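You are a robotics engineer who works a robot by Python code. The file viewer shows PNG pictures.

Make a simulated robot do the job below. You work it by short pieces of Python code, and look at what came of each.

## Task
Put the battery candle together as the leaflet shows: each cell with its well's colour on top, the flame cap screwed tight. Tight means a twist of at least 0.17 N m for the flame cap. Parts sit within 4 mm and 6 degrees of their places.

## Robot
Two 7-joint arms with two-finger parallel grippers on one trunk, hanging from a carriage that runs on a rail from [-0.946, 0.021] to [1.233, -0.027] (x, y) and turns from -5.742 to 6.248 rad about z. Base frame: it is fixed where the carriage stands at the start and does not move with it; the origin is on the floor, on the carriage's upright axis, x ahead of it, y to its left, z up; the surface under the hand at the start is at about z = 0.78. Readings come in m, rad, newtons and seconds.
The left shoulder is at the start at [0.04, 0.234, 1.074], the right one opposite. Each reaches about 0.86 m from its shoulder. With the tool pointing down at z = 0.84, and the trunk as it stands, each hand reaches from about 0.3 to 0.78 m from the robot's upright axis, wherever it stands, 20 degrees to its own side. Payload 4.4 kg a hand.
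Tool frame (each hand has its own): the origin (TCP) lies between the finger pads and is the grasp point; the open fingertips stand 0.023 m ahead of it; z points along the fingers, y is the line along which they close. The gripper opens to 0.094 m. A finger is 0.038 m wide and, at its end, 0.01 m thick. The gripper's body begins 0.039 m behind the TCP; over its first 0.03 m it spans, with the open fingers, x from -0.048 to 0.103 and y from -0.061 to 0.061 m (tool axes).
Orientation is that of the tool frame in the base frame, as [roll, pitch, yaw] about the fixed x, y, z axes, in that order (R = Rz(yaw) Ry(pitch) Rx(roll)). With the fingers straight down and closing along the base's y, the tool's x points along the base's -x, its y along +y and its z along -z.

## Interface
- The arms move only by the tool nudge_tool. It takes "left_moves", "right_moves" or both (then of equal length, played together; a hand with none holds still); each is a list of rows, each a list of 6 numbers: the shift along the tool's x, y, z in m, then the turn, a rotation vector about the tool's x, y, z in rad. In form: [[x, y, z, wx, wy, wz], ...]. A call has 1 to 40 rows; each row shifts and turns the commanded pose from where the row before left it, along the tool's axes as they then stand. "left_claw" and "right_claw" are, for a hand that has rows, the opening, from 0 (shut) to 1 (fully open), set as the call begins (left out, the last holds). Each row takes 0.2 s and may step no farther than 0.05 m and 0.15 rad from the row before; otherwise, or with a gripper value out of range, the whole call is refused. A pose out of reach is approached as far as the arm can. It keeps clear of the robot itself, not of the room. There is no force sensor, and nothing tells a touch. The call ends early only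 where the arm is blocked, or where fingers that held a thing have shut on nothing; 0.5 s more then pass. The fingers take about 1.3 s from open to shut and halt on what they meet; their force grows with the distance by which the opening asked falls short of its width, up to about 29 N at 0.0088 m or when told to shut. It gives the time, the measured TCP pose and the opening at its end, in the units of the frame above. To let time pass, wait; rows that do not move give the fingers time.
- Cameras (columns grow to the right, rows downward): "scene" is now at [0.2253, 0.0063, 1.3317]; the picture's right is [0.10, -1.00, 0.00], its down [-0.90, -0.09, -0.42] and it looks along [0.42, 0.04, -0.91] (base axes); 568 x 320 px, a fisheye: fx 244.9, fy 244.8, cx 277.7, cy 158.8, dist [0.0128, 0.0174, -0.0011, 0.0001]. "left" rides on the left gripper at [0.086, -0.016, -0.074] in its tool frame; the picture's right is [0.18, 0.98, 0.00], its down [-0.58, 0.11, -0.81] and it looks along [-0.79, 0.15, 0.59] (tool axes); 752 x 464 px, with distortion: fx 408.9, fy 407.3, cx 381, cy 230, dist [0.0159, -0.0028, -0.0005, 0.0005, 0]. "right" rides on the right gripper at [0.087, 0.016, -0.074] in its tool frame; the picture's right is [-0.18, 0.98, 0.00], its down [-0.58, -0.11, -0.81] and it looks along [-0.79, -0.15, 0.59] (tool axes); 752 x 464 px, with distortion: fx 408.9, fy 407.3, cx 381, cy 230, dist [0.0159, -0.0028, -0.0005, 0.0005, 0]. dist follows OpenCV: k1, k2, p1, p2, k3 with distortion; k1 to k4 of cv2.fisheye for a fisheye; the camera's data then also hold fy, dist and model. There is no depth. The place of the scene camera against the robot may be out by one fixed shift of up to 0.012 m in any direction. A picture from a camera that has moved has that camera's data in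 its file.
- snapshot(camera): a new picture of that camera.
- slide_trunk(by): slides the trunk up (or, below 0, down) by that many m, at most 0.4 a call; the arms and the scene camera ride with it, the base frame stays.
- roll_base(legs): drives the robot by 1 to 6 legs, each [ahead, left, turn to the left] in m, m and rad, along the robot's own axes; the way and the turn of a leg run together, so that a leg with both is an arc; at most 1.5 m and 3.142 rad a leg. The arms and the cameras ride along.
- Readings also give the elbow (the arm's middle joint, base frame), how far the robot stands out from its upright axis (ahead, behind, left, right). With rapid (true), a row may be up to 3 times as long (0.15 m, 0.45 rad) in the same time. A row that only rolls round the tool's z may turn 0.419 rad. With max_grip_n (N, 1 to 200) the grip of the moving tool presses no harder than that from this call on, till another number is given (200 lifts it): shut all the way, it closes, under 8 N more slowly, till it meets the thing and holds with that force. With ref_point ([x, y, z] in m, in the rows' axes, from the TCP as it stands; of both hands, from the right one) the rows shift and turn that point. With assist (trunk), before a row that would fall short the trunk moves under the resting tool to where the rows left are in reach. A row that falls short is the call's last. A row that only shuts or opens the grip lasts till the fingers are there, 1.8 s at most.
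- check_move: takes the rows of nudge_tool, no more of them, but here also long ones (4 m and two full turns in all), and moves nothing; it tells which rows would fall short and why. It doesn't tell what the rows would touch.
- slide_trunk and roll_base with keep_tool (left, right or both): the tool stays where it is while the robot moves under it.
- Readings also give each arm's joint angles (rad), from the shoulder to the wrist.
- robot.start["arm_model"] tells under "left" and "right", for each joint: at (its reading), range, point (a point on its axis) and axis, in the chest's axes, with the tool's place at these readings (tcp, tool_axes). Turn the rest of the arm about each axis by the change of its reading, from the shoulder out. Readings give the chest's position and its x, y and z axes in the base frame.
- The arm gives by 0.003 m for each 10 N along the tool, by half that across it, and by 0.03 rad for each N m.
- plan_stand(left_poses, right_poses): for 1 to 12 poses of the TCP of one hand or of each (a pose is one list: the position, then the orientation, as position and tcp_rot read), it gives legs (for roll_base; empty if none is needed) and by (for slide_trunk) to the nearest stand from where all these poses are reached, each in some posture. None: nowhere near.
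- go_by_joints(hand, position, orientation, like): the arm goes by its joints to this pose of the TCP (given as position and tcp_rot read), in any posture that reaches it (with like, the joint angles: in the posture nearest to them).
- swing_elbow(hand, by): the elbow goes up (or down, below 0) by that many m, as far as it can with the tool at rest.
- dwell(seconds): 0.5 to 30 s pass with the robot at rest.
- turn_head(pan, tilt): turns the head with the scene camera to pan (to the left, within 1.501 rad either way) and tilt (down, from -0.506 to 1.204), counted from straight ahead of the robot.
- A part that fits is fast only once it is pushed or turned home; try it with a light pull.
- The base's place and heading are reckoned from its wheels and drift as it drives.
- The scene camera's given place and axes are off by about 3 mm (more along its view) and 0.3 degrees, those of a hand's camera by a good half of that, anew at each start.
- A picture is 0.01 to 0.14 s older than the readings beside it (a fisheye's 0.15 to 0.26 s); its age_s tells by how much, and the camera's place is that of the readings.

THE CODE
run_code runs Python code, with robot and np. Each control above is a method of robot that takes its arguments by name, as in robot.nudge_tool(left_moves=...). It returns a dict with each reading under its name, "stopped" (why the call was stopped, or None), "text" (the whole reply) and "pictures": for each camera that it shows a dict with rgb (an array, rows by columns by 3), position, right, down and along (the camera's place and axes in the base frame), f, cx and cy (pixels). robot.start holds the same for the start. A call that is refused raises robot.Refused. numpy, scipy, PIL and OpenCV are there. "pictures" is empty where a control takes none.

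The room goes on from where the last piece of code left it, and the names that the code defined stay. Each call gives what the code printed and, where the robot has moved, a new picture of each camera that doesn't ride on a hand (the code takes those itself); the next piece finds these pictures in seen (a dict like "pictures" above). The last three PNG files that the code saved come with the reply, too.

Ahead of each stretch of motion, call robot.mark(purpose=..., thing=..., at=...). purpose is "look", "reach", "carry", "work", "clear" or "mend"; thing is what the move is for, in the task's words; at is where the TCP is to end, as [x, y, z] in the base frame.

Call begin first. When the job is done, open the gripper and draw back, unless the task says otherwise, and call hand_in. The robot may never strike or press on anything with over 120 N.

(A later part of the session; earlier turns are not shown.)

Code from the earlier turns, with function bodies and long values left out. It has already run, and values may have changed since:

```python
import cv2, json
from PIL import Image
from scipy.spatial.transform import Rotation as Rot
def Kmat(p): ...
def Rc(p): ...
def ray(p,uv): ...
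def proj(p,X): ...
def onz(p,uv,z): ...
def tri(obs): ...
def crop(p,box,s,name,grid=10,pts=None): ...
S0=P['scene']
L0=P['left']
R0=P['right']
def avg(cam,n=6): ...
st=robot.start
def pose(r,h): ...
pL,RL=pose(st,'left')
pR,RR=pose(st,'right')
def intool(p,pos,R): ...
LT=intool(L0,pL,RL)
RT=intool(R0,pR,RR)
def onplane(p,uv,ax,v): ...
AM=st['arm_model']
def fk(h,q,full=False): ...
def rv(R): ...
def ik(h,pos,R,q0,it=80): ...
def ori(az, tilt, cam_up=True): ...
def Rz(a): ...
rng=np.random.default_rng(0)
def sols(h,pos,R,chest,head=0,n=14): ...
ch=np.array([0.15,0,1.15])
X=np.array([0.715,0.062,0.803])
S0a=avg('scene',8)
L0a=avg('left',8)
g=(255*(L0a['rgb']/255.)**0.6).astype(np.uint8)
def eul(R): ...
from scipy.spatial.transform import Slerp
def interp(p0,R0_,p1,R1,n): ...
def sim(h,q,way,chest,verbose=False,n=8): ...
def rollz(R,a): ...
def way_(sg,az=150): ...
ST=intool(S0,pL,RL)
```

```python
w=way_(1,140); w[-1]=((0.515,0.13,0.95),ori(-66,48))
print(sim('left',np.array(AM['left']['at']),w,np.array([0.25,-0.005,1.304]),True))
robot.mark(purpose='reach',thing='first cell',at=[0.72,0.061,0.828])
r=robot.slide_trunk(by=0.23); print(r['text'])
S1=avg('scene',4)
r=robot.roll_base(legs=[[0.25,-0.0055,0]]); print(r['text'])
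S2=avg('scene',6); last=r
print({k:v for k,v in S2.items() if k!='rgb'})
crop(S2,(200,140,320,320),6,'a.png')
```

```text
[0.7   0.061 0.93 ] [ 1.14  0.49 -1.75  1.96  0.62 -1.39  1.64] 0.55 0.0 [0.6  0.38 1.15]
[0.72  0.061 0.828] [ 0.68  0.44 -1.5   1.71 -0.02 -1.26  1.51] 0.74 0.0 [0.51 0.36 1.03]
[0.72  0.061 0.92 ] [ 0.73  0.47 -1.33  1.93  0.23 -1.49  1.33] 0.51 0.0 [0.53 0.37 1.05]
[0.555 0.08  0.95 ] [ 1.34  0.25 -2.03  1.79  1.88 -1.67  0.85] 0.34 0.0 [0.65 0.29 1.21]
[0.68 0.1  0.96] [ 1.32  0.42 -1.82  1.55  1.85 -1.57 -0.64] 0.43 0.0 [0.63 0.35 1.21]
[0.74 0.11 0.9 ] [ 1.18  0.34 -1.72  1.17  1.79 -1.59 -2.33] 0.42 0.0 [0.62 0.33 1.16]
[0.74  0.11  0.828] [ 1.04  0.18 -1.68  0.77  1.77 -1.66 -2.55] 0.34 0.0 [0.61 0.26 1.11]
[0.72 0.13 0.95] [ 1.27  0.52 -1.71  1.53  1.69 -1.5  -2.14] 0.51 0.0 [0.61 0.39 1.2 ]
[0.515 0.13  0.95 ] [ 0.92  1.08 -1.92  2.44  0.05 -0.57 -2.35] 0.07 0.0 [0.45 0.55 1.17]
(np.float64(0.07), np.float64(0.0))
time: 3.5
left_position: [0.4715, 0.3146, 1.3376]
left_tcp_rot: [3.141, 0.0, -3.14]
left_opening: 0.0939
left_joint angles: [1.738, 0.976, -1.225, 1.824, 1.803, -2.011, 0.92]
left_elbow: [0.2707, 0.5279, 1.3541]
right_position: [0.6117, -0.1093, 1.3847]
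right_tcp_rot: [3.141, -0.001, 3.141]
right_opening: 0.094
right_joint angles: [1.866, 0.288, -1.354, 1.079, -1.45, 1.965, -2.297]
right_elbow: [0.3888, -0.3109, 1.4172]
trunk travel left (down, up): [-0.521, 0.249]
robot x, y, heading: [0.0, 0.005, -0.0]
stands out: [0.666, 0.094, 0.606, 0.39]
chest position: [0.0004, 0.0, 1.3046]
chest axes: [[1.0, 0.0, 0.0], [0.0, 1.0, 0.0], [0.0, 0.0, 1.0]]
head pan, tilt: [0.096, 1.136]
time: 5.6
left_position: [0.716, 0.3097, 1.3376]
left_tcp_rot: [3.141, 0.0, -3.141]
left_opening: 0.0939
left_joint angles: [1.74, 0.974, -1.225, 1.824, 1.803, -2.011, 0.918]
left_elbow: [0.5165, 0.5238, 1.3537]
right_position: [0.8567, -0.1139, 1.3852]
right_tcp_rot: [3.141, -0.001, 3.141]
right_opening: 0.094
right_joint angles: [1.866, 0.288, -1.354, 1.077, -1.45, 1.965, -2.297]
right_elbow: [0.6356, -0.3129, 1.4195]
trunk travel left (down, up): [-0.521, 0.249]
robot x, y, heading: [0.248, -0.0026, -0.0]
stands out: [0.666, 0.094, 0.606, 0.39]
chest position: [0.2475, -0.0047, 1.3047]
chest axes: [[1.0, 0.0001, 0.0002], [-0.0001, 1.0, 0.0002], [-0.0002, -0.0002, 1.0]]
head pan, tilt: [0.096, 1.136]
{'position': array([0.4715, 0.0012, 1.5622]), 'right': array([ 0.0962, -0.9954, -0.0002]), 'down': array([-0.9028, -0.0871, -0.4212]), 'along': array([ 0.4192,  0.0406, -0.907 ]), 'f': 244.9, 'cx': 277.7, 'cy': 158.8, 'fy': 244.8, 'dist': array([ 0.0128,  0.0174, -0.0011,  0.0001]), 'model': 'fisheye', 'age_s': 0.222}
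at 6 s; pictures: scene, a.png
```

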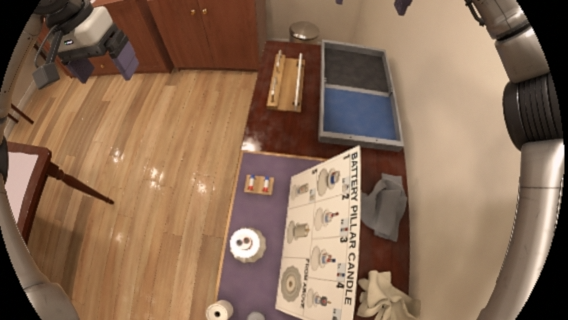

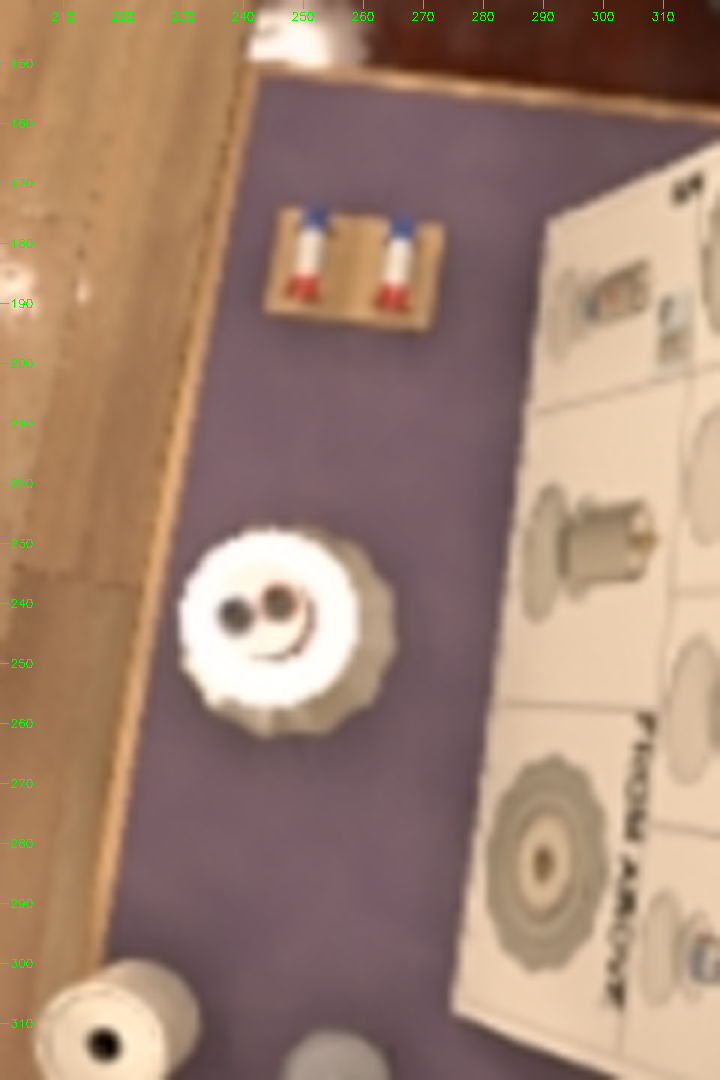

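```python
print('blue',tri([(S0,(242.9,112.8)),(S2,(238.7,242.1))]))
print('red',tri([(S0,(251.7,110.2)),(S2,(245.9,239.9))]))
print('plate',tri([(S0,(249.6,121.8)),(S2,(244.4,242.4))]))
print('sleeve hole',tri([(S0,(208.2,210.3)),(S2,(216.8,313.7))]))
print('board corner',tri([(S0,(281,87.3)),(S2,(271,194.2))]))
print('leaf',tri([(S0,(376,4.5)),(S2,(359.5,145))]),tri([(S0,(412,180)),(S1,(412,180))])[0])
def path(p0,R0_,way,v=0.2,w=0.65,blend=0.35,ramp=0.5):
    # way: list of (p,R); returns poses, one per row, with rounded corners and eased ends
    ps=[np.array(p0,float)];Rs=[R0_];T=[0]
    for p,R in way:
        p=np.array(p,float);d=max(np.linalg.norm(p-ps[-1])/v,np.linalg.norm(rv(Rs[-1].T@R))/w,1e-3)
        ps.append(p);Rs.append(R);T.append(T[-1]+d)
    ps=np.array(ps);T=np.array(T);sl=Slerp(T,Rot.from_matrix(Rs));tot=T[-1]
    ra=min(ramp,max(tot,0.15)); n=max(2,int(np.ceil((tot+ra)/0.2)))
    tt=(np.arange(n)+.5)*0.2; sp=np.minimum(1,np.minimum(tt,n*0.2-tt)/ra); s=np.cumsum(sp)/sp.sum()*tot
    out=[]
    for t in s:
        b=max(0,min(blend,t,tot-t)); ts=np.clip(t+np.linspace(-b,b,9),0,tot)
        out.append((np.array([np.interp(ts,T,ps[:,i]).mean() for i in range(3)]),sl(ts).mean().as_matrix()))
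    return out
def torows(p,R,poses):
    rows=[]
    for p1,R1 in poses:
        rows.append([float(x) for x in np.r_[R.T@(p1-p),rv(R.T@R1)]]); p,R=p1,R1
    return rows
CMD={h:pose(last,h) for h in('left','right')}
def show(r,hs=('left',)):
    print('t',r['time'],'stopped',r['stopped'],'chest',r['chest position'])
    for h in hs:
        p,R=pose(r,h)
        print(h,p,'err mm',((p-CMD[h][0])*1000).round(1),'rot err',rv(R@CMD[h][1].T).round(4),'open',r[h+'_opening'],'q',r[h+'_joint angles'],'elb',r[h+'_elbow'])
def go(h,way,claw=None,check=False,grip=None,**kw):
    global last
    poses=path(*CMD[h],way,**kw); rows=torows(*CMD[h],poses)
    if check:
        if len(rows)>40: rows=torows(*CMD[h],poses[::-2][::-1])
        c=robot.check_move(**{h+'_moves':rows}); print(len(poses),c['text']); return c
    for i in range(0,len(rows),40):
        a={h+'_moves':rows[i:i+40]}
        if claw is not None: a[h+'_claw']=claw
        if grip is not None: a['max_grip_n']=grip
        last=robot.nudge_tool(**a)
        if last['stopped']: CMD[h]=pose(last,h); print(last['text']); break
        CMD[h]=poses[min(i+39,len(rows)-1)]
    show(last,(h,)); return last
def camat(CT,p,R):
    q=dict(CT); q['position']=np.array(p)+R@CT['position']
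    for k in('right','down','along'): q[k]=R@CT[k]
    return q
cells=[(0.705,0.061,0.803),(0.755,0.061,0.803),(0.705,0.11,0.803),(0.755,0.11,0.803)]
for p,t in [((0.69,0.09,0.92),10),((0.68,0.085,0.91),15),((0.70,0.07,0.88),30),((0.715,0.061,0.855),42)]:
    print(p,t,proj(camat(LT,p,ori(0,t,False)),cells).round().tolist())
go('left',[((0.685,0.085,0.915),ori(0,15,False))],check=True)
```

```text
blue (array([0.5219, 0.1097, 0.9075]), [array([-0.1, -0. ]), array([0.1, 0. ])])
red (array([0.5302, 0.0916, 0.9075]), [array([ 0., -0.]), array([-0.,  0.])])
plate (array([0.5263, 0.1   , 0.8672]), [array([-0.2, -0. ]), array([0.2, 0. ])])
sleeve hole (array([0.3137, 0.1514, 0.8733]), [array([-0.2, -0. ]), array([0.1, 0. ])])
board corner (array([0.6957, 0.0434, 0.8008]), [array([-0.4, -0. ]), array([0.4, 0. ])])
leaf (array([ 0.7568, -0.1678,  1.064 ]), [array([0.1, 0. ]), array([-0., -0.])]) [  826.175  -1212.4477 -2001.0101]
(0.69, 0.09, 0.92) 10 [[316.0, -29.0], [313.0, 64.0], [427.0, -6.0], [402.0, 79.0]]
(0.68, 0.085, 0.91) 15 [[326.0, -13.0], [321.0, 71.0], [438.0, 9.0], [410.0, 86.0]]
(0.7, 0.07, 0.88) 30 [[372.0, -47.0], [356.0, 42.0], [520.0, -17.0], [465.0, 61.0]]
(0.715, 0.061, 0.855) 42 [[412.0, -14.0], [383.0, 52.0], [594.0, 22.0], [509.0, 74.0]]
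15 every row is in reach
at 6 s; pictures: scene
```

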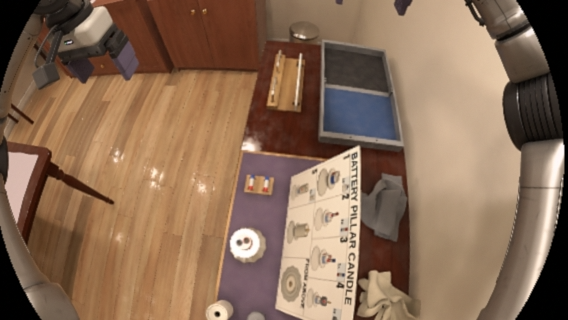

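```python
go('left',[((0.678,0.068,0.895),ori(0,8,False))],claw=0.38)
L1=avg('left',6); Image.fromarray(L1['rgb']).save('a.png')
print(proj(L1,cells))
print([robot.snapshot(camera='left')['pictures']['left']['position'] for i in range(3)],camat(LT,*pose(last,'left'))['position'])
crop(L1,(290,0,540,170),5,'b.png')
```

```text
t 9.1 stopped None chest [0.2479, -0.0048, 1.3042]
left [0.678  0.0681 0.8954] err mm [0.  0.1 0.4] rot err [-0.0036 -0.0014  0.0041] open 0.0361 q [1.11, 0.485, -1.737, 1.852, 0.916, -1.323, 1.497] elb [0.5951, 0.3785, 1.1445]
[[360.6621  52.3571]
 [347.697  129.2038]
 [466.6934  71.4766]
 [434.0411 142.3248]]
[array([0.5831, 0.0521, 0.9574]), array([0.5831, 0.0521, 0.9574]), array([0.5831, 0.0521, 0.9574])] [0.5825 0.052  0.9585]
at 9 s; pictures: scene, a.png, b.png
```

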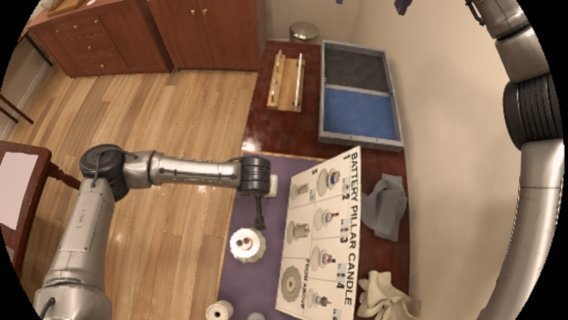

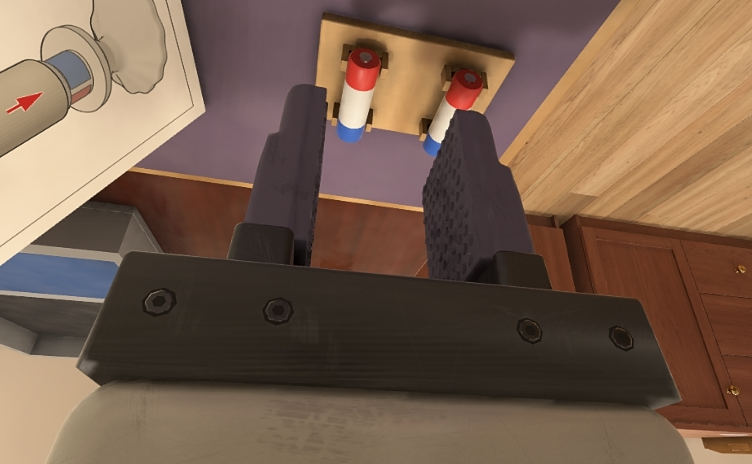

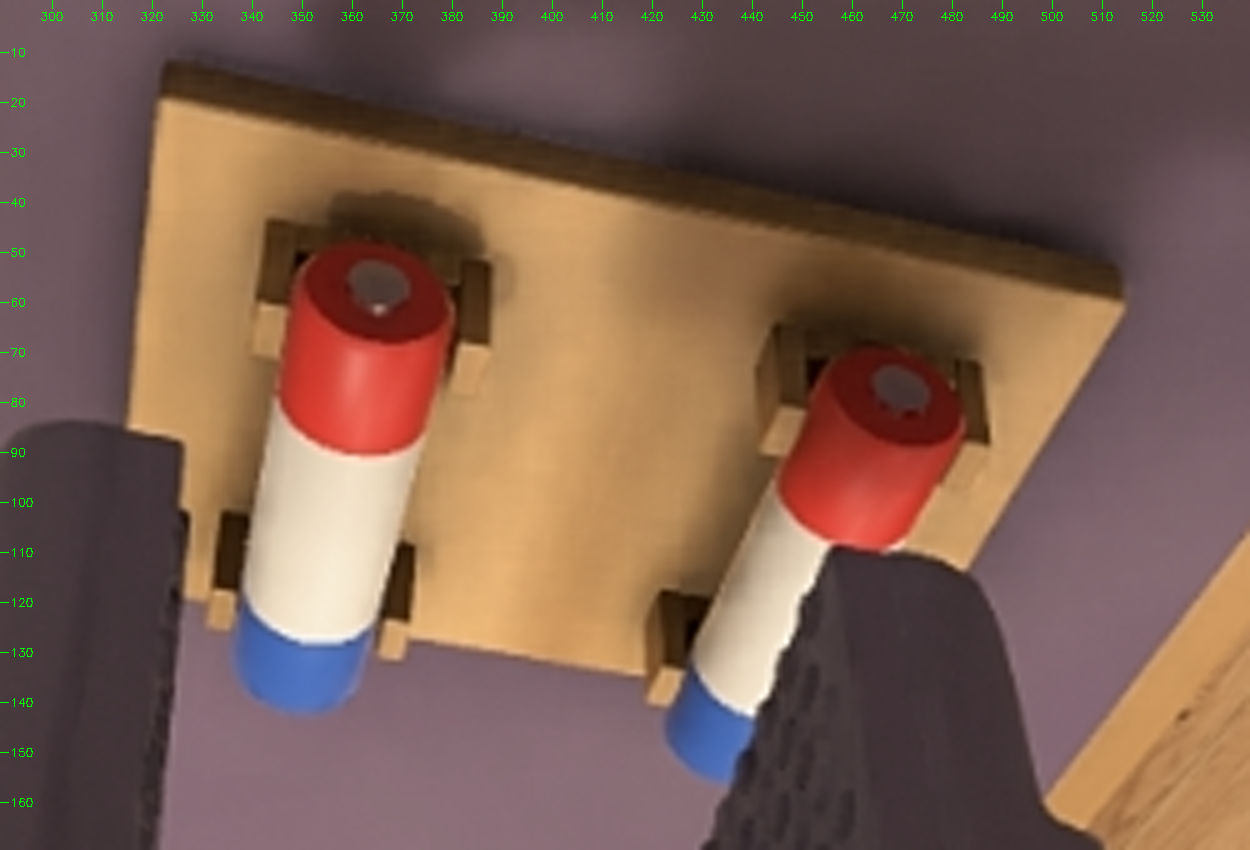

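```python
print('end1',tri([(L0,(108.8,95.7)),(L1,(364.7,58))]))
print('nub2',tri([(L0,(157.3,103)),(L1,(469.6,77))]))
print('corner',tri([(L0,(90.3,81.3)),(L1,(321.6,19))]))
print('lip',tri([(L0,(120.3,99.8)),(L1,(387.5,69))]))
print('lipbot',tri([(L0,(123.8,93.7)),(L1,(387.8,52))]))
for zb in (0.79,0.794):
    print(zb,[onz(L1,uv,zb) for uv in [(321.6,19),(514.6,60),(343,43),(387.8,52),(334,101.5),(372.5,108.5)]])
    xb=onz(L1,(387.8,52),zb)[0]; t=onplane(L1,(387.5,69),0,xb); print('lip top',t,[onz(L1,uv,t[2]) for uv in[(385,79),(371.7,124),(370,131.5),(364.7,58),(469,78.5)]])
```

```text
end1 (array([0.7049, 0.0629, 0.8057]), [array([0. , 0.3]), array([ 0.1, -0.9])])
nub2 (array([0.705 , 0.1113, 0.8057]), [array([0. , 0.4]), array([ 0.2, -0.9])])
corner (array([0.6989, 0.0426, 0.794 ]), [array([0. , 0.2]), array([-0.1, -0.5])])
lip (array([0.7076, 0.0737, 0.8066]), [array([0. , 0.5]), array([ 0.1, -1.2])])
lipbot (array([0.7075, 0.0735, 0.7957]), [array([0. , 0.3]), array([ 0.1, -0.9])])
0.79 [array([0.7019, 0.0424, 0.79  ]), array([0.7042, 0.1347, 0.79  ]), array([0.712 , 0.0529, 0.79  ]), array([0.7124, 0.0743, 0.79  ]), array([0.7493, 0.0519, 0.79  ]), array([0.7499, 0.0733, 0.79  ])]
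lip top [0.7124 0.0745 0.8016] [array([0.7183, 0.0745, 0.8016]), array([0.7496, 0.0733, 0.8016]), array([0.7557, 0.0734, 0.8016]), array([0.7086, 0.0633, 0.8016]), array([0.7097, 0.113 , 0.8016])]
0.794 [array([0.6991, 0.0426, 0.794 ]), array([0.7013, 0.1327, 0.794 ]), array([0.7089, 0.0529, 0.794 ]), array([0.7093, 0.0738, 0.794 ]), array([0.7453, 0.0519, 0.794 ]), array([0.7459, 0.0728, 0.794 ])]
lip top [0.7093 0.074  0.8053] [array([0.715 , 0.0739, 0.8053]), array([0.7456, 0.0728, 0.8053]), array([0.7515, 0.0729, 0.8053]), array([0.7056, 0.063 , 0.8053]), array([0.7067, 0.1116, 0.8053])]
at 9 s; pictures: none, as the robot has not moved
```

```python
Rp1=ori(-1.7,42,False)
go('left',[((0.7195,0.0627,0.846),Rp1)],v=0.1,w=0.55)
L2=avg('left',6); Image.fromarray(L2['rgb']).save('a.png')
def gam(p,g=0.65): return (255*(p['rgb']/255.)**g).astype(np.uint8)
crop(gam(L2),(290,0,660,190),4,'b.png')
print(intool(L2,*pose(last,'left'))['position'],intool(L2,*CMD['left'])['position'])
```

```text
t 11.1 stopped None chest [0.2462, -0.0053, 1.3028]
left [0.7206 0.0606 0.845 ] err mm [ 1.1 -2.1 -1. ] rot err [-0.0004  0.0001  0.0007] open 0.0361 q [0.976, 0.435, -1.848, 1.752, 0.122, -1.255, 1.766] elb [0.5751, 0.3583, 1.0989]
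[ 0.0857 -0.0147 -0.0754] [ 0.0855 -0.0169 -0.0739]
at 11 s; pictures: scene, a.png, b.png
```

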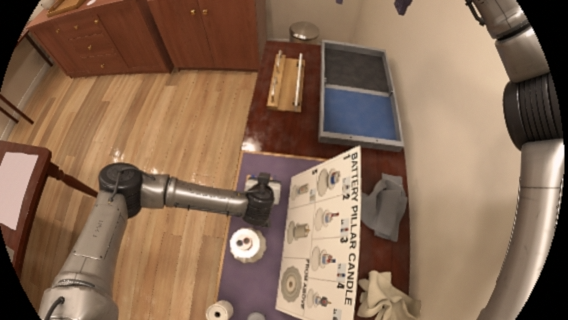

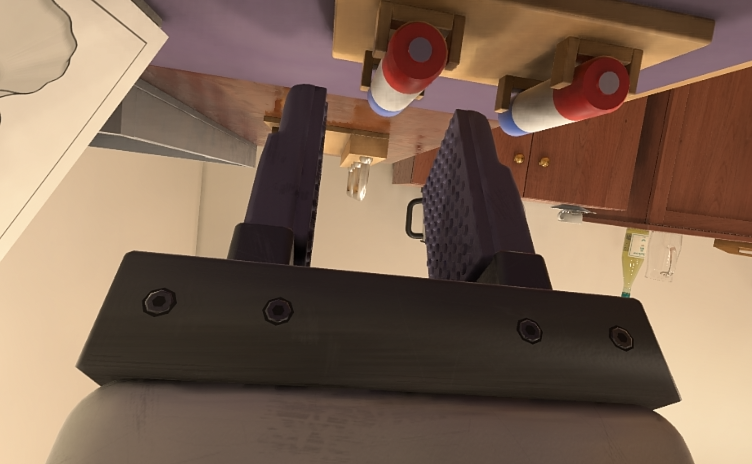

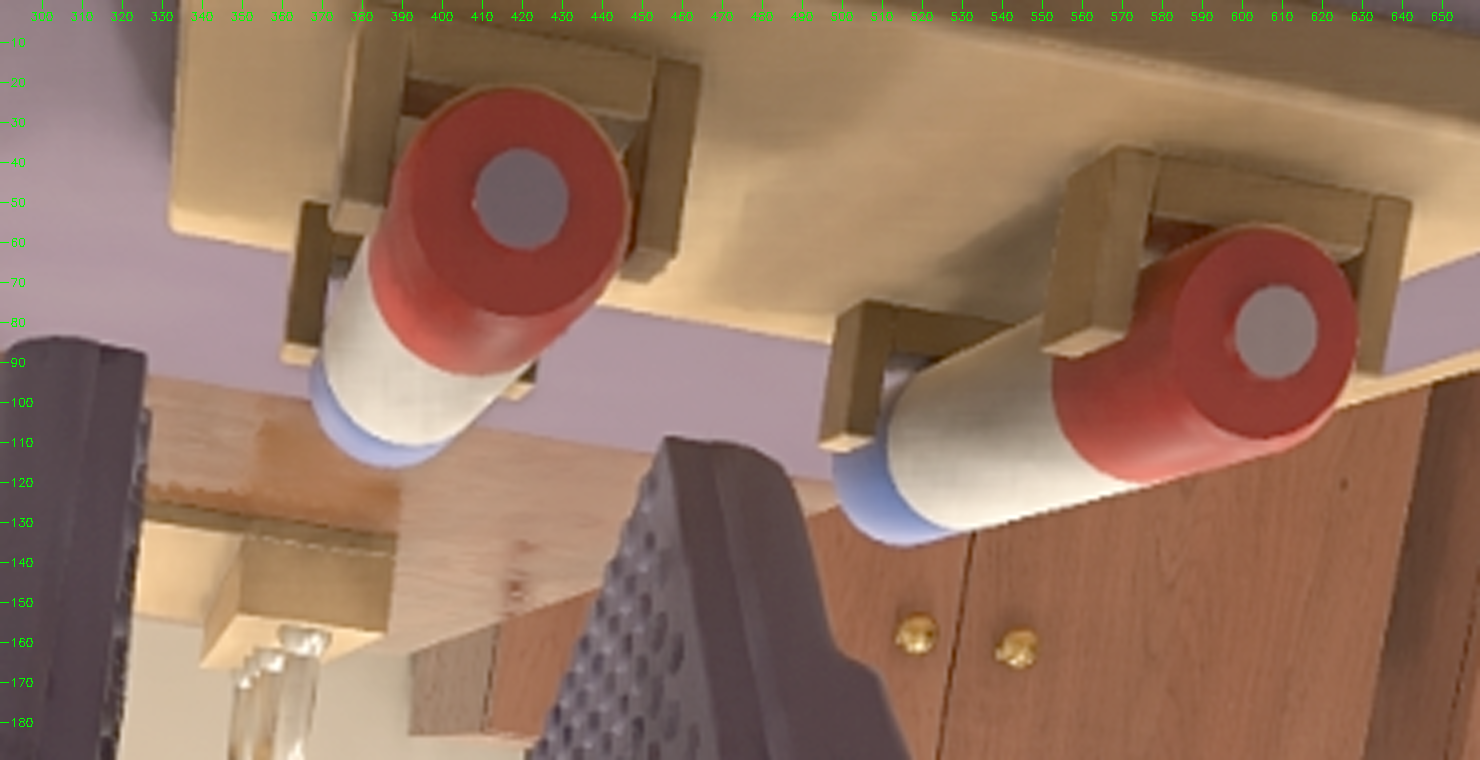

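```python
for n,a,b in [('nub1',(365.3,56.4),(420,49.3)),('end1',(364.7,58),(418.8,50.3)),('nub2',(469.6,77),(608.5,82.5)),('lipbot',(387.8,52),(464.5,15.7)),('lip',(387.5,69),(458.7,62.7)),('lipfar',(332.3,117.6),(360.5,85.5)),('lip2',(444.4,80),(560.5,81)),('lip2b',(441.5,89.7),(550,87)),('lip2far',(420.8,132.6),(498.5,107)),('lip2farb',(418.7,139.8),(494,111.5))]:
    print(n,tri([(L1,a),(L2,b)]))
LT['position']=np.array([0.086,-0.016,-0.074]); RT['position']=np.array([0.087,0.016,-0.074])
for uv in [(326,88),(455.5,108.5)]: print(uv,onplane(LT,uv,0,0.018),onplane(LT,uv,2,0.022))
for uv in [(548,123),(497,201),(601,268)]: print(uv,onplane(LT,uv,1,0.047))
crop(gam(L0a),(100,55,300,275),5,'a.png')
crop(gam(L2,0.5),(230,70,550,300),4,'b.png')
```

```text
nub1 (array([0.7001, 0.0635, 0.811 ]), [array([ 1.7, -0.1]), array([-3.4, -0.1])])
end1 (array([0.701 , 0.0633, 0.8109]), [array([ 1.8, -0.1]), array([-3.4, -0.1])])
nub2 (array([0.7006, 0.1096, 0.8114]), [array([ 1.1, -0.5]), array([-2.6,  0.4])])
lipbot (array([0.704 , 0.0736, 0.8006]), [array([ 1.4, -0.2]), array([-2.9,  0.2])])
lip (array([0.7043, 0.0738, 0.8111]), [array([ 1.5, -0.2]), array([-3. ,  0.1])])
lipfar (array([0.7393, 0.0526, 0.811 ]), [array([1.1, 0.1]), array([-1.8, -0.2])])
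lip2 (array([0.7042, 0.0994, 0.8116]), [array([ 1.5, -0.5]), array([-3.1,  0.4])])
lip2b (array([0.7098, 0.0999, 0.8116]), [array([ 1.3, -0.4]), array([-2.7,  0.3])])
lip2far (array([0.74  , 0.0985, 0.811 ]), [array([ 1. , -0.2]), array([-1.7,  0.1])])
lip2farb (array([0.745 , 0.0989, 0.8115]), [array([ 1.2, -0.2]), array([-2. ,  0.1])])
(326, 88) [ 0.018  -0.0183  0.0222] [ 0.0181 -0.0183  0.022 ]
(455.5, 108.5) [0.018  0.0181 0.0222] [0.0181 0.0181 0.022 ]
(548, 123) [0.0173 0.047  0.0231]
(497, 201) [-0.0192  0.047   0.0234]
(601, 268) [ 0.0171  0.047  -0.0266]
at 11 s; pictures: a.png, b.png
```

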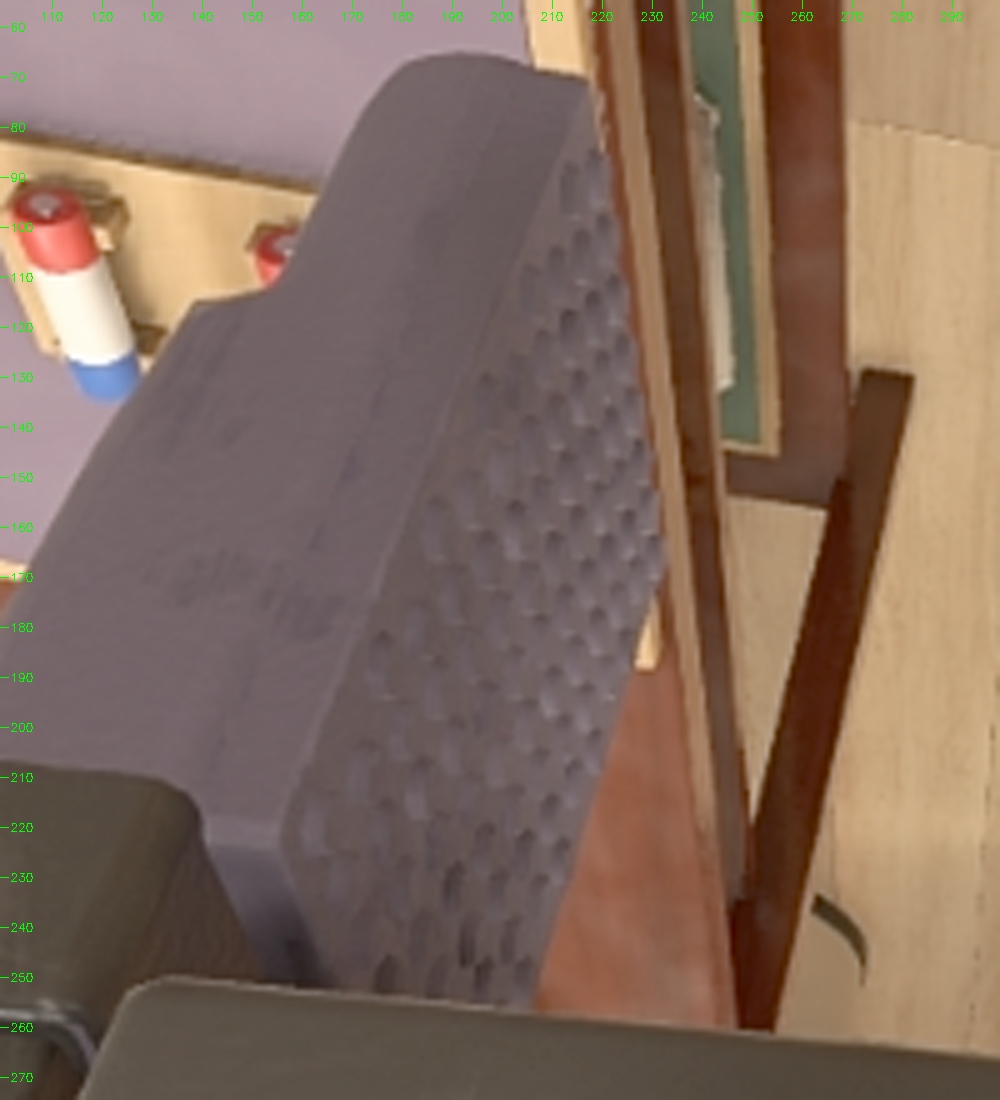

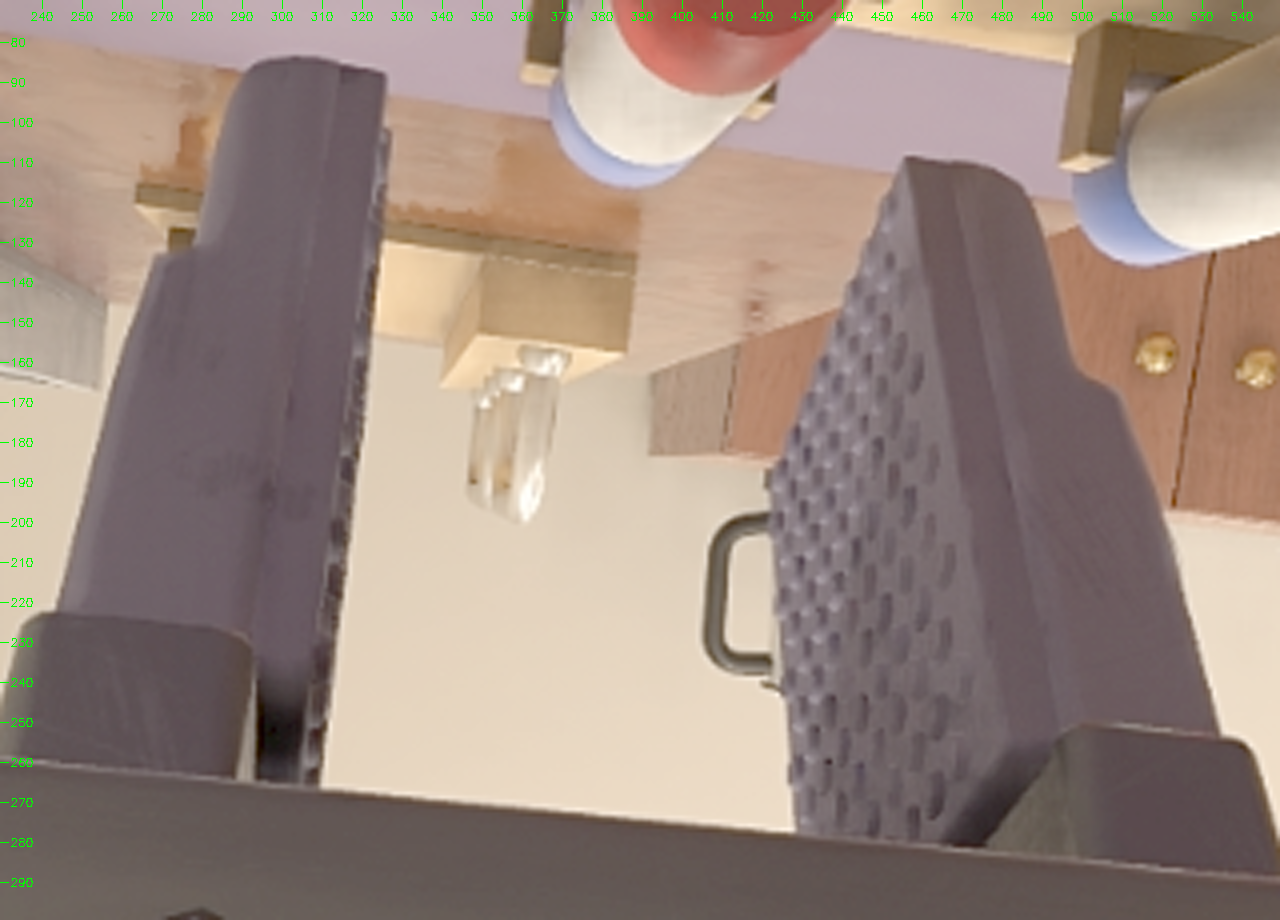

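```python
def cen(p,box,fn):
    x0,y0,x1,y1=box; a=p['rgb'][y0:y1,x0:x1].astype(float); w=np.clip(fn(a),0,None)
    yy,xx=np.mgrid[y0:y1,x0:x1]; return np.array([(w*xx).sum(),(w*yy).sum()])/w.sum()
white=lambda a:np.minimum(a[...,2],a[...,1])-150
for nm,p in(('S0',S0a),('S1',S1),('S2',S2)):
    out=[]
    for y in (0.063,0.111):
        u=proj(p,(0.73,y,0.81)).round().astype(int); c=cen(p,(u[0]-7,u[1]-8,u[0]+7,u[1]+8),white); out.append(onz(p,c,0.813))
    print(nm,out,np.linalg.norm(out[0]-out[1]))
print('L0',np.linalg.norm(onz(L0,(108.5,95.3),0.807)-onz(L0,(157.3,103),0.807)))
from scipy.optimize import least_squares
views={'L0':L0,'L1':L1,'L2':L2}
obs={'nub1':dict(L0=(108.5,95.3),L1=(365.3,56.4),L2=(420,49.3)),'nub2':dict(L0=(157.3,103),L1=(469.6,77),L2=(608.5,82.5)),
'lipbot':dict(L0=(123.8,93.7),L1=(387.8,52),L2=(464.5,15.7)),'lip':dict(L1=(387.5,69),L2=(458.7,62.7)),'lipfar':dict(L1=(332.3,117.6),L2=(360.5,85.5)),'lip2':dict(L1=(444.4,80),L2=(560.5,81)),'lip2far':dict(L1=(420.8,132.6),L2=(498.5,107)),
'bc':dict(L1=(514.6,60),L2=(712.5,41.5)),'leaf':dict(L0=(56,123),L1=(205,109.5),L2=(168,35.5))}
for k,o in obs.items(): print(k,tri([(views[v],uv) for v,uv in o.items()]))
print(L1['position'],L2['position'],Rc(L1),Rc(L2))
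L2n=robot.snapshot(camera='left')['pictures']['left']; print(np.abs(L2n['rgb'].astype(float)-L2['rgb']).mean(),L2n['position'])
print(cen(L2n,(400,30,440,70),lambda a:a[...,2]-0.6*a[...,0]),cen(L2,(400,30,440,70),lambda a:a[...,2]-0.6*a[...,0]))
crop(gam(L1),(0,0,752,400),2,'a.png',grid=50);crop(gam(L2),(0,0,752,400),2,'b.png',grid=50)
```

```text
S0 [array([0.734 , 0.0642, 0.813 ]), array([0.7354, 0.1132, 0.813 ])] 0.049031926761276566
S1 [array([0.7314, 0.0645, 0.813 ]), array([0.733 , 0.1127, 0.813 ])] 0.04823390054297221
S2 [array([0.7287, 0.0651, 0.813 ]), array([0.7294, 0.1136, 0.813 ])] 0.04856421729545562
L0 0.04826963146687791
nub1 (array([0.7015, 0.0641, 0.8095]), [array([-1. ,  0.4]), array([2.8, 0.6]), array([-1.1, -4.1])])
nub2 (array([0.7029, 0.1115, 0.8091]), [array([-1.2,  0.7]), array([3. , 0.7]), array([ 0.5, -5.7])])
lipbot (array([0.7054, 0.0743, 0.7988]), [array([-0.9,  0.6]), array([2.5, 0.3]), array([-0.7, -4.3])])
lip (array([0.7043, 0.0738, 0.8111]), [array([ 1.5, -0.2]), array([-3. ,  0.1])])
lipfar (array([0.7393, 0.0526, 0.811 ]), [array([1.1, 0.1]), array([-1.8, -0.2])])
lip2 (array([0.7042, 0.0994, 0.8116]), [array([ 1.5, -0.5]), array([-3.1,  0.4])])
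lip2far (array([0.74  , 0.0985, 0.811 ]), [array([ 1. , -0.2]), array([-1.7,  0.1])])
bc (array([0.6962, 0.1299, 0.8004]), [array([ 1.2, -0.7]), array([-3.1,  0.8])])
leaf (array([ 0.7625, -0.0148,  0.7983]), [array([-0.7, -0. ]), array([1.8, 0.9]), array([-1.5, -1.5])])
[0.5831 0.0521 0.9574] [0.6061 0.0492 0.8437] [[-0.185   0.4621  0.8673]
 [ 0.9823  0.1152  0.1481]
 [-0.0314  0.8793 -0.4752]] [[-0.1079 -0.1039  0.9887]
 [ 0.9865  0.1118  0.1194]
 [-0.1229  0.9883  0.0905]]
1.0493693063707508 [0.6061 0.0492 0.8437]
[420.0114  49.3088] [420.0161  49.2834]
at 11 s; pictures: a.png, b.png
```

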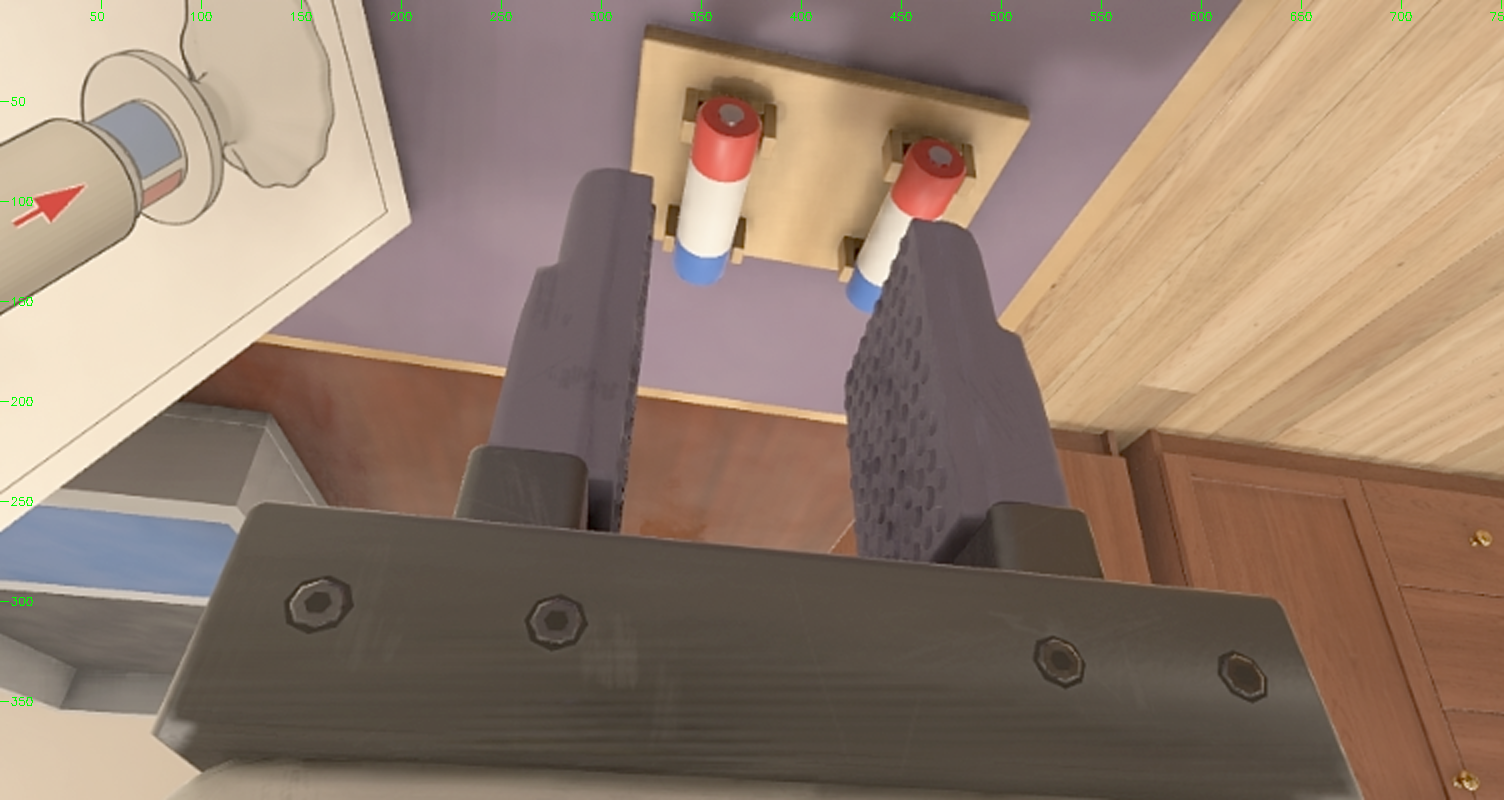

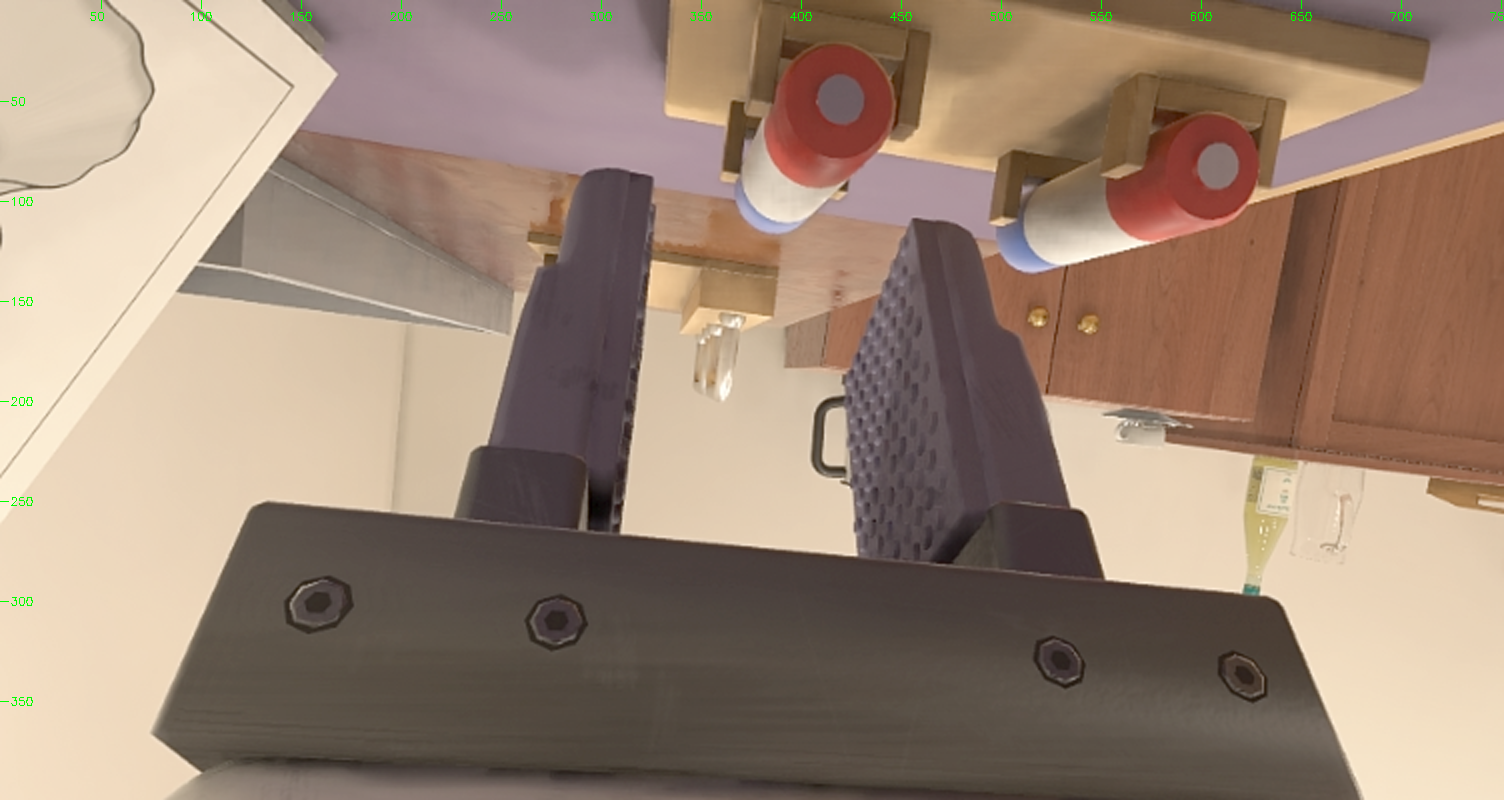

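```python
def toolof(p,CT):
    R=Rc(p)@np.linalg.inv(Rc(CT)); R=Rot.from_matrix(R).as_matrix(); return p['position']-R@CT['position'],R
from scipy.optimize import brentq
zc=brentq(lambda z:np.linalg.norm(onz(L2,(420,49.3),z)-onz(L2,(608.5,82.5),z))-0.0484,0.79,0.83)
print(zc,[onz(L2,uv,zc) for uv in[(420,49.3),(608.5,82.5)]])
sc=(L2['position'][2]-zc)/(L2['position'][2]-0.8112)
f=lambda X:L2['position']+sc*(np.array(X)-L2['position'])
e1=onplane(L2,(418.8,50.3),0,onz(L2,(420,49.3),zc)[0]+0.001); e1b=onplane(L2,(387,96.5),0,e1[0]+0.049)
print(sc,e1,e1b,'dia',np.linalg.norm(onplane(L2,(418,21),0,e1[0])-onplane(L2,(419.5,78.5),0,e1[0])))
tp,tR=toolof(L2,LT); print(tp,CMD['left'][0])
corner=e1+(e1b-e1)/0.049*0.017+[0,0,-0.0062]
tgt=corner-Rp1@[0.019,0,0.023]; print(tgt,tgt-tp)
if np.linalg.norm(tgt-tp)<0.02:
    go('left',[(CMD['left'][0]+tgt-tp,Rp1)],v=0.04)
    L3=avg('left',4); crop(gam(L3),(280,40,660,250),4,'a.png')
    print(toolof(L3,LT)[0])
```

```text
0.8096195698877577 [array([0.7036, 0.0648, 0.8096]), array([0.7052, 0.1132, 0.8096])]
1.0486286188382243 [0.7046 0.0647 0.8095] [0.7536 0.0632 0.8098] dia 0.012908447695452015
[0.72   0.0619 0.8461] [0.7195 0.0627 0.846 ]
[0.7204 0.0642 0.8332] [ 0.0004  0.0024 -0.0129]
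t 12.1 stopped None chest [0.2465, -0.0048, 1.304]
left [0.7212 0.0626 0.8322] err mm [ 1.3 -2.5 -0.9] rot err [0.0012 0.     0.0001] open 0.0361 q [0.969, 0.429, -1.868, 1.717, 0.108, -1.225, 1.784] elb [0.5721, 0.357, 1.099]
[0.7224 0.0638 0.8332]
at 12 s; pictures: scene, a.png
```

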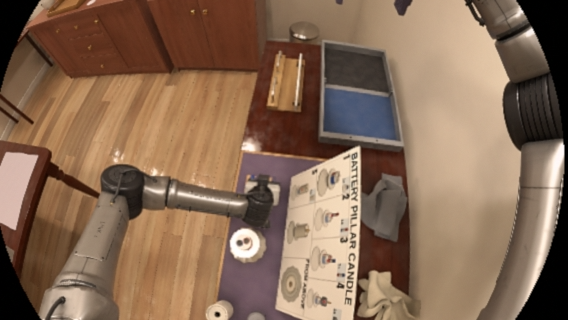

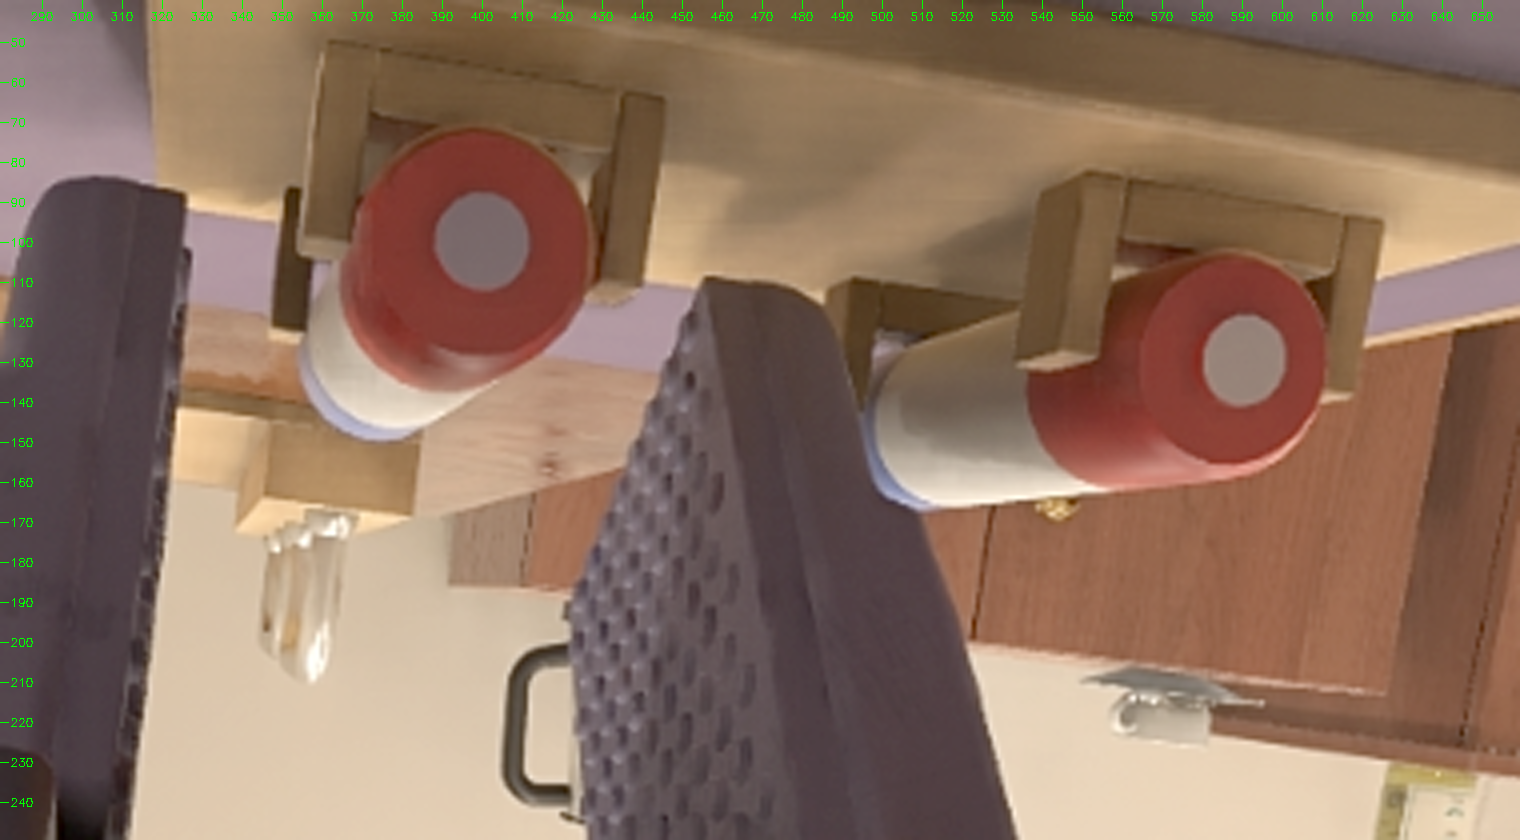

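```python
nubf=lambda a:a[...,2]-0.6*a[...,0]
u1=cen(L3,(382,82,418,118),nubf);u2=cen(L3,(575,113,606,146),nubf);print(u1,u2)
def pair(p,u1,u2,D):
    A=np.array([-ray(p,u1),ray(p,u2)]).T; t=np.linalg.lstsq(A,D,rcond=None)[0]; return p['position']+t[0]*ray(p,u1),A@t-D
D=np.array([0.0014,0.0484,0])
for p,a,b in[(L1,(365.3,56.4),(469.6,77)),(L2,(420,49.3),(608.5,82.5)),(L3,u1,u2)]:
    X,res=pair(p,a,b,D); tp,tR=toolof(p,LT); print(X,res,'corner-nub',tp+tR@[0.019,0,0.023]-X)
print(tri([(L2,(420,49.3)),(L3,u1)]))
print('dia L1',np.linalg.norm(onz(L1,(349,55),0.8053)-onz(L1,(380.3,61),0.8053)))
```

```text
[400.2274  99.8134] [590.6985 129.2955]
[0.7046 0.0631 0.8056] [-0.0002  0.     -0.0002] corner-nub [-0.0417  0.0047  0.065 ]
[0.7038 0.0648 0.8095] [ 0. -0.  0.] corner-nub [ 0.0173 -0.003   0.0067]
[0.7051 0.0635 0.8089] [-0.      0.     -0.0001] corner-nub [ 0.0185  0.0003 -0.0055]
(array([0.7041, 0.0641, 0.8093]), [array([-2.9, -1.2]), array([3. , 1.2])])
dia L1 0.013946810238559683
at 12 s; pictures: none, as the robot has not moved
```

```python
def claw(h,c,grip=None):
    global last
    a={h+'_moves':[[0]*6],h+'_claw':c}
    if grip: a['max_grip_n']=grip
    last=robot.nudge_tool(**a); show(last,(h,))
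claw('left',0,22)
L4=avg('left',4); crop(gam(L4),(300,50,500,200),6,'a.png')
if 0.008<last['left_opening']<0.0155:
    robot.mark(purpose='carry',thing='first cell, red end up, to the red well',at=[0.553,0.073,0.95])
    go('left',[(CMD['left'][0]+[0.003,0,0.05],Rp1)],v=0.08)
    L5=avg('left',4); crop(gam(L5),(300,50,500,200),6,'b.png')
```

```text
t 13.6 stopped None chest [0.2465, -0.0048, 1.304]
left [0.7211 0.0627 0.8321] err mm [ 1.2 -2.4 -1. ] rot err [0.0012 0.     0.0001] open 0.0128 q [0.969, 0.429, -1.866, 1.717, 0.106, -1.225, 1.784] elb [0.5737, 0.3562, 1.0951]
t 15.2 stopped None chest [0.2466, -0.0041, 1.3046]
left [0.724  0.0641 0.883 ] err mm [ 1.1 -1.  -0.1] rot err [-0.0004  0.0001 -0.0013] open 0.0128 q [1.035, 0.466, -1.834, 1.841, 0.178, -1.304, 1.744] elb [0.5805, 0.3713, 1.1162]
at 15 s; pictures: scene, a.png, b.png
```

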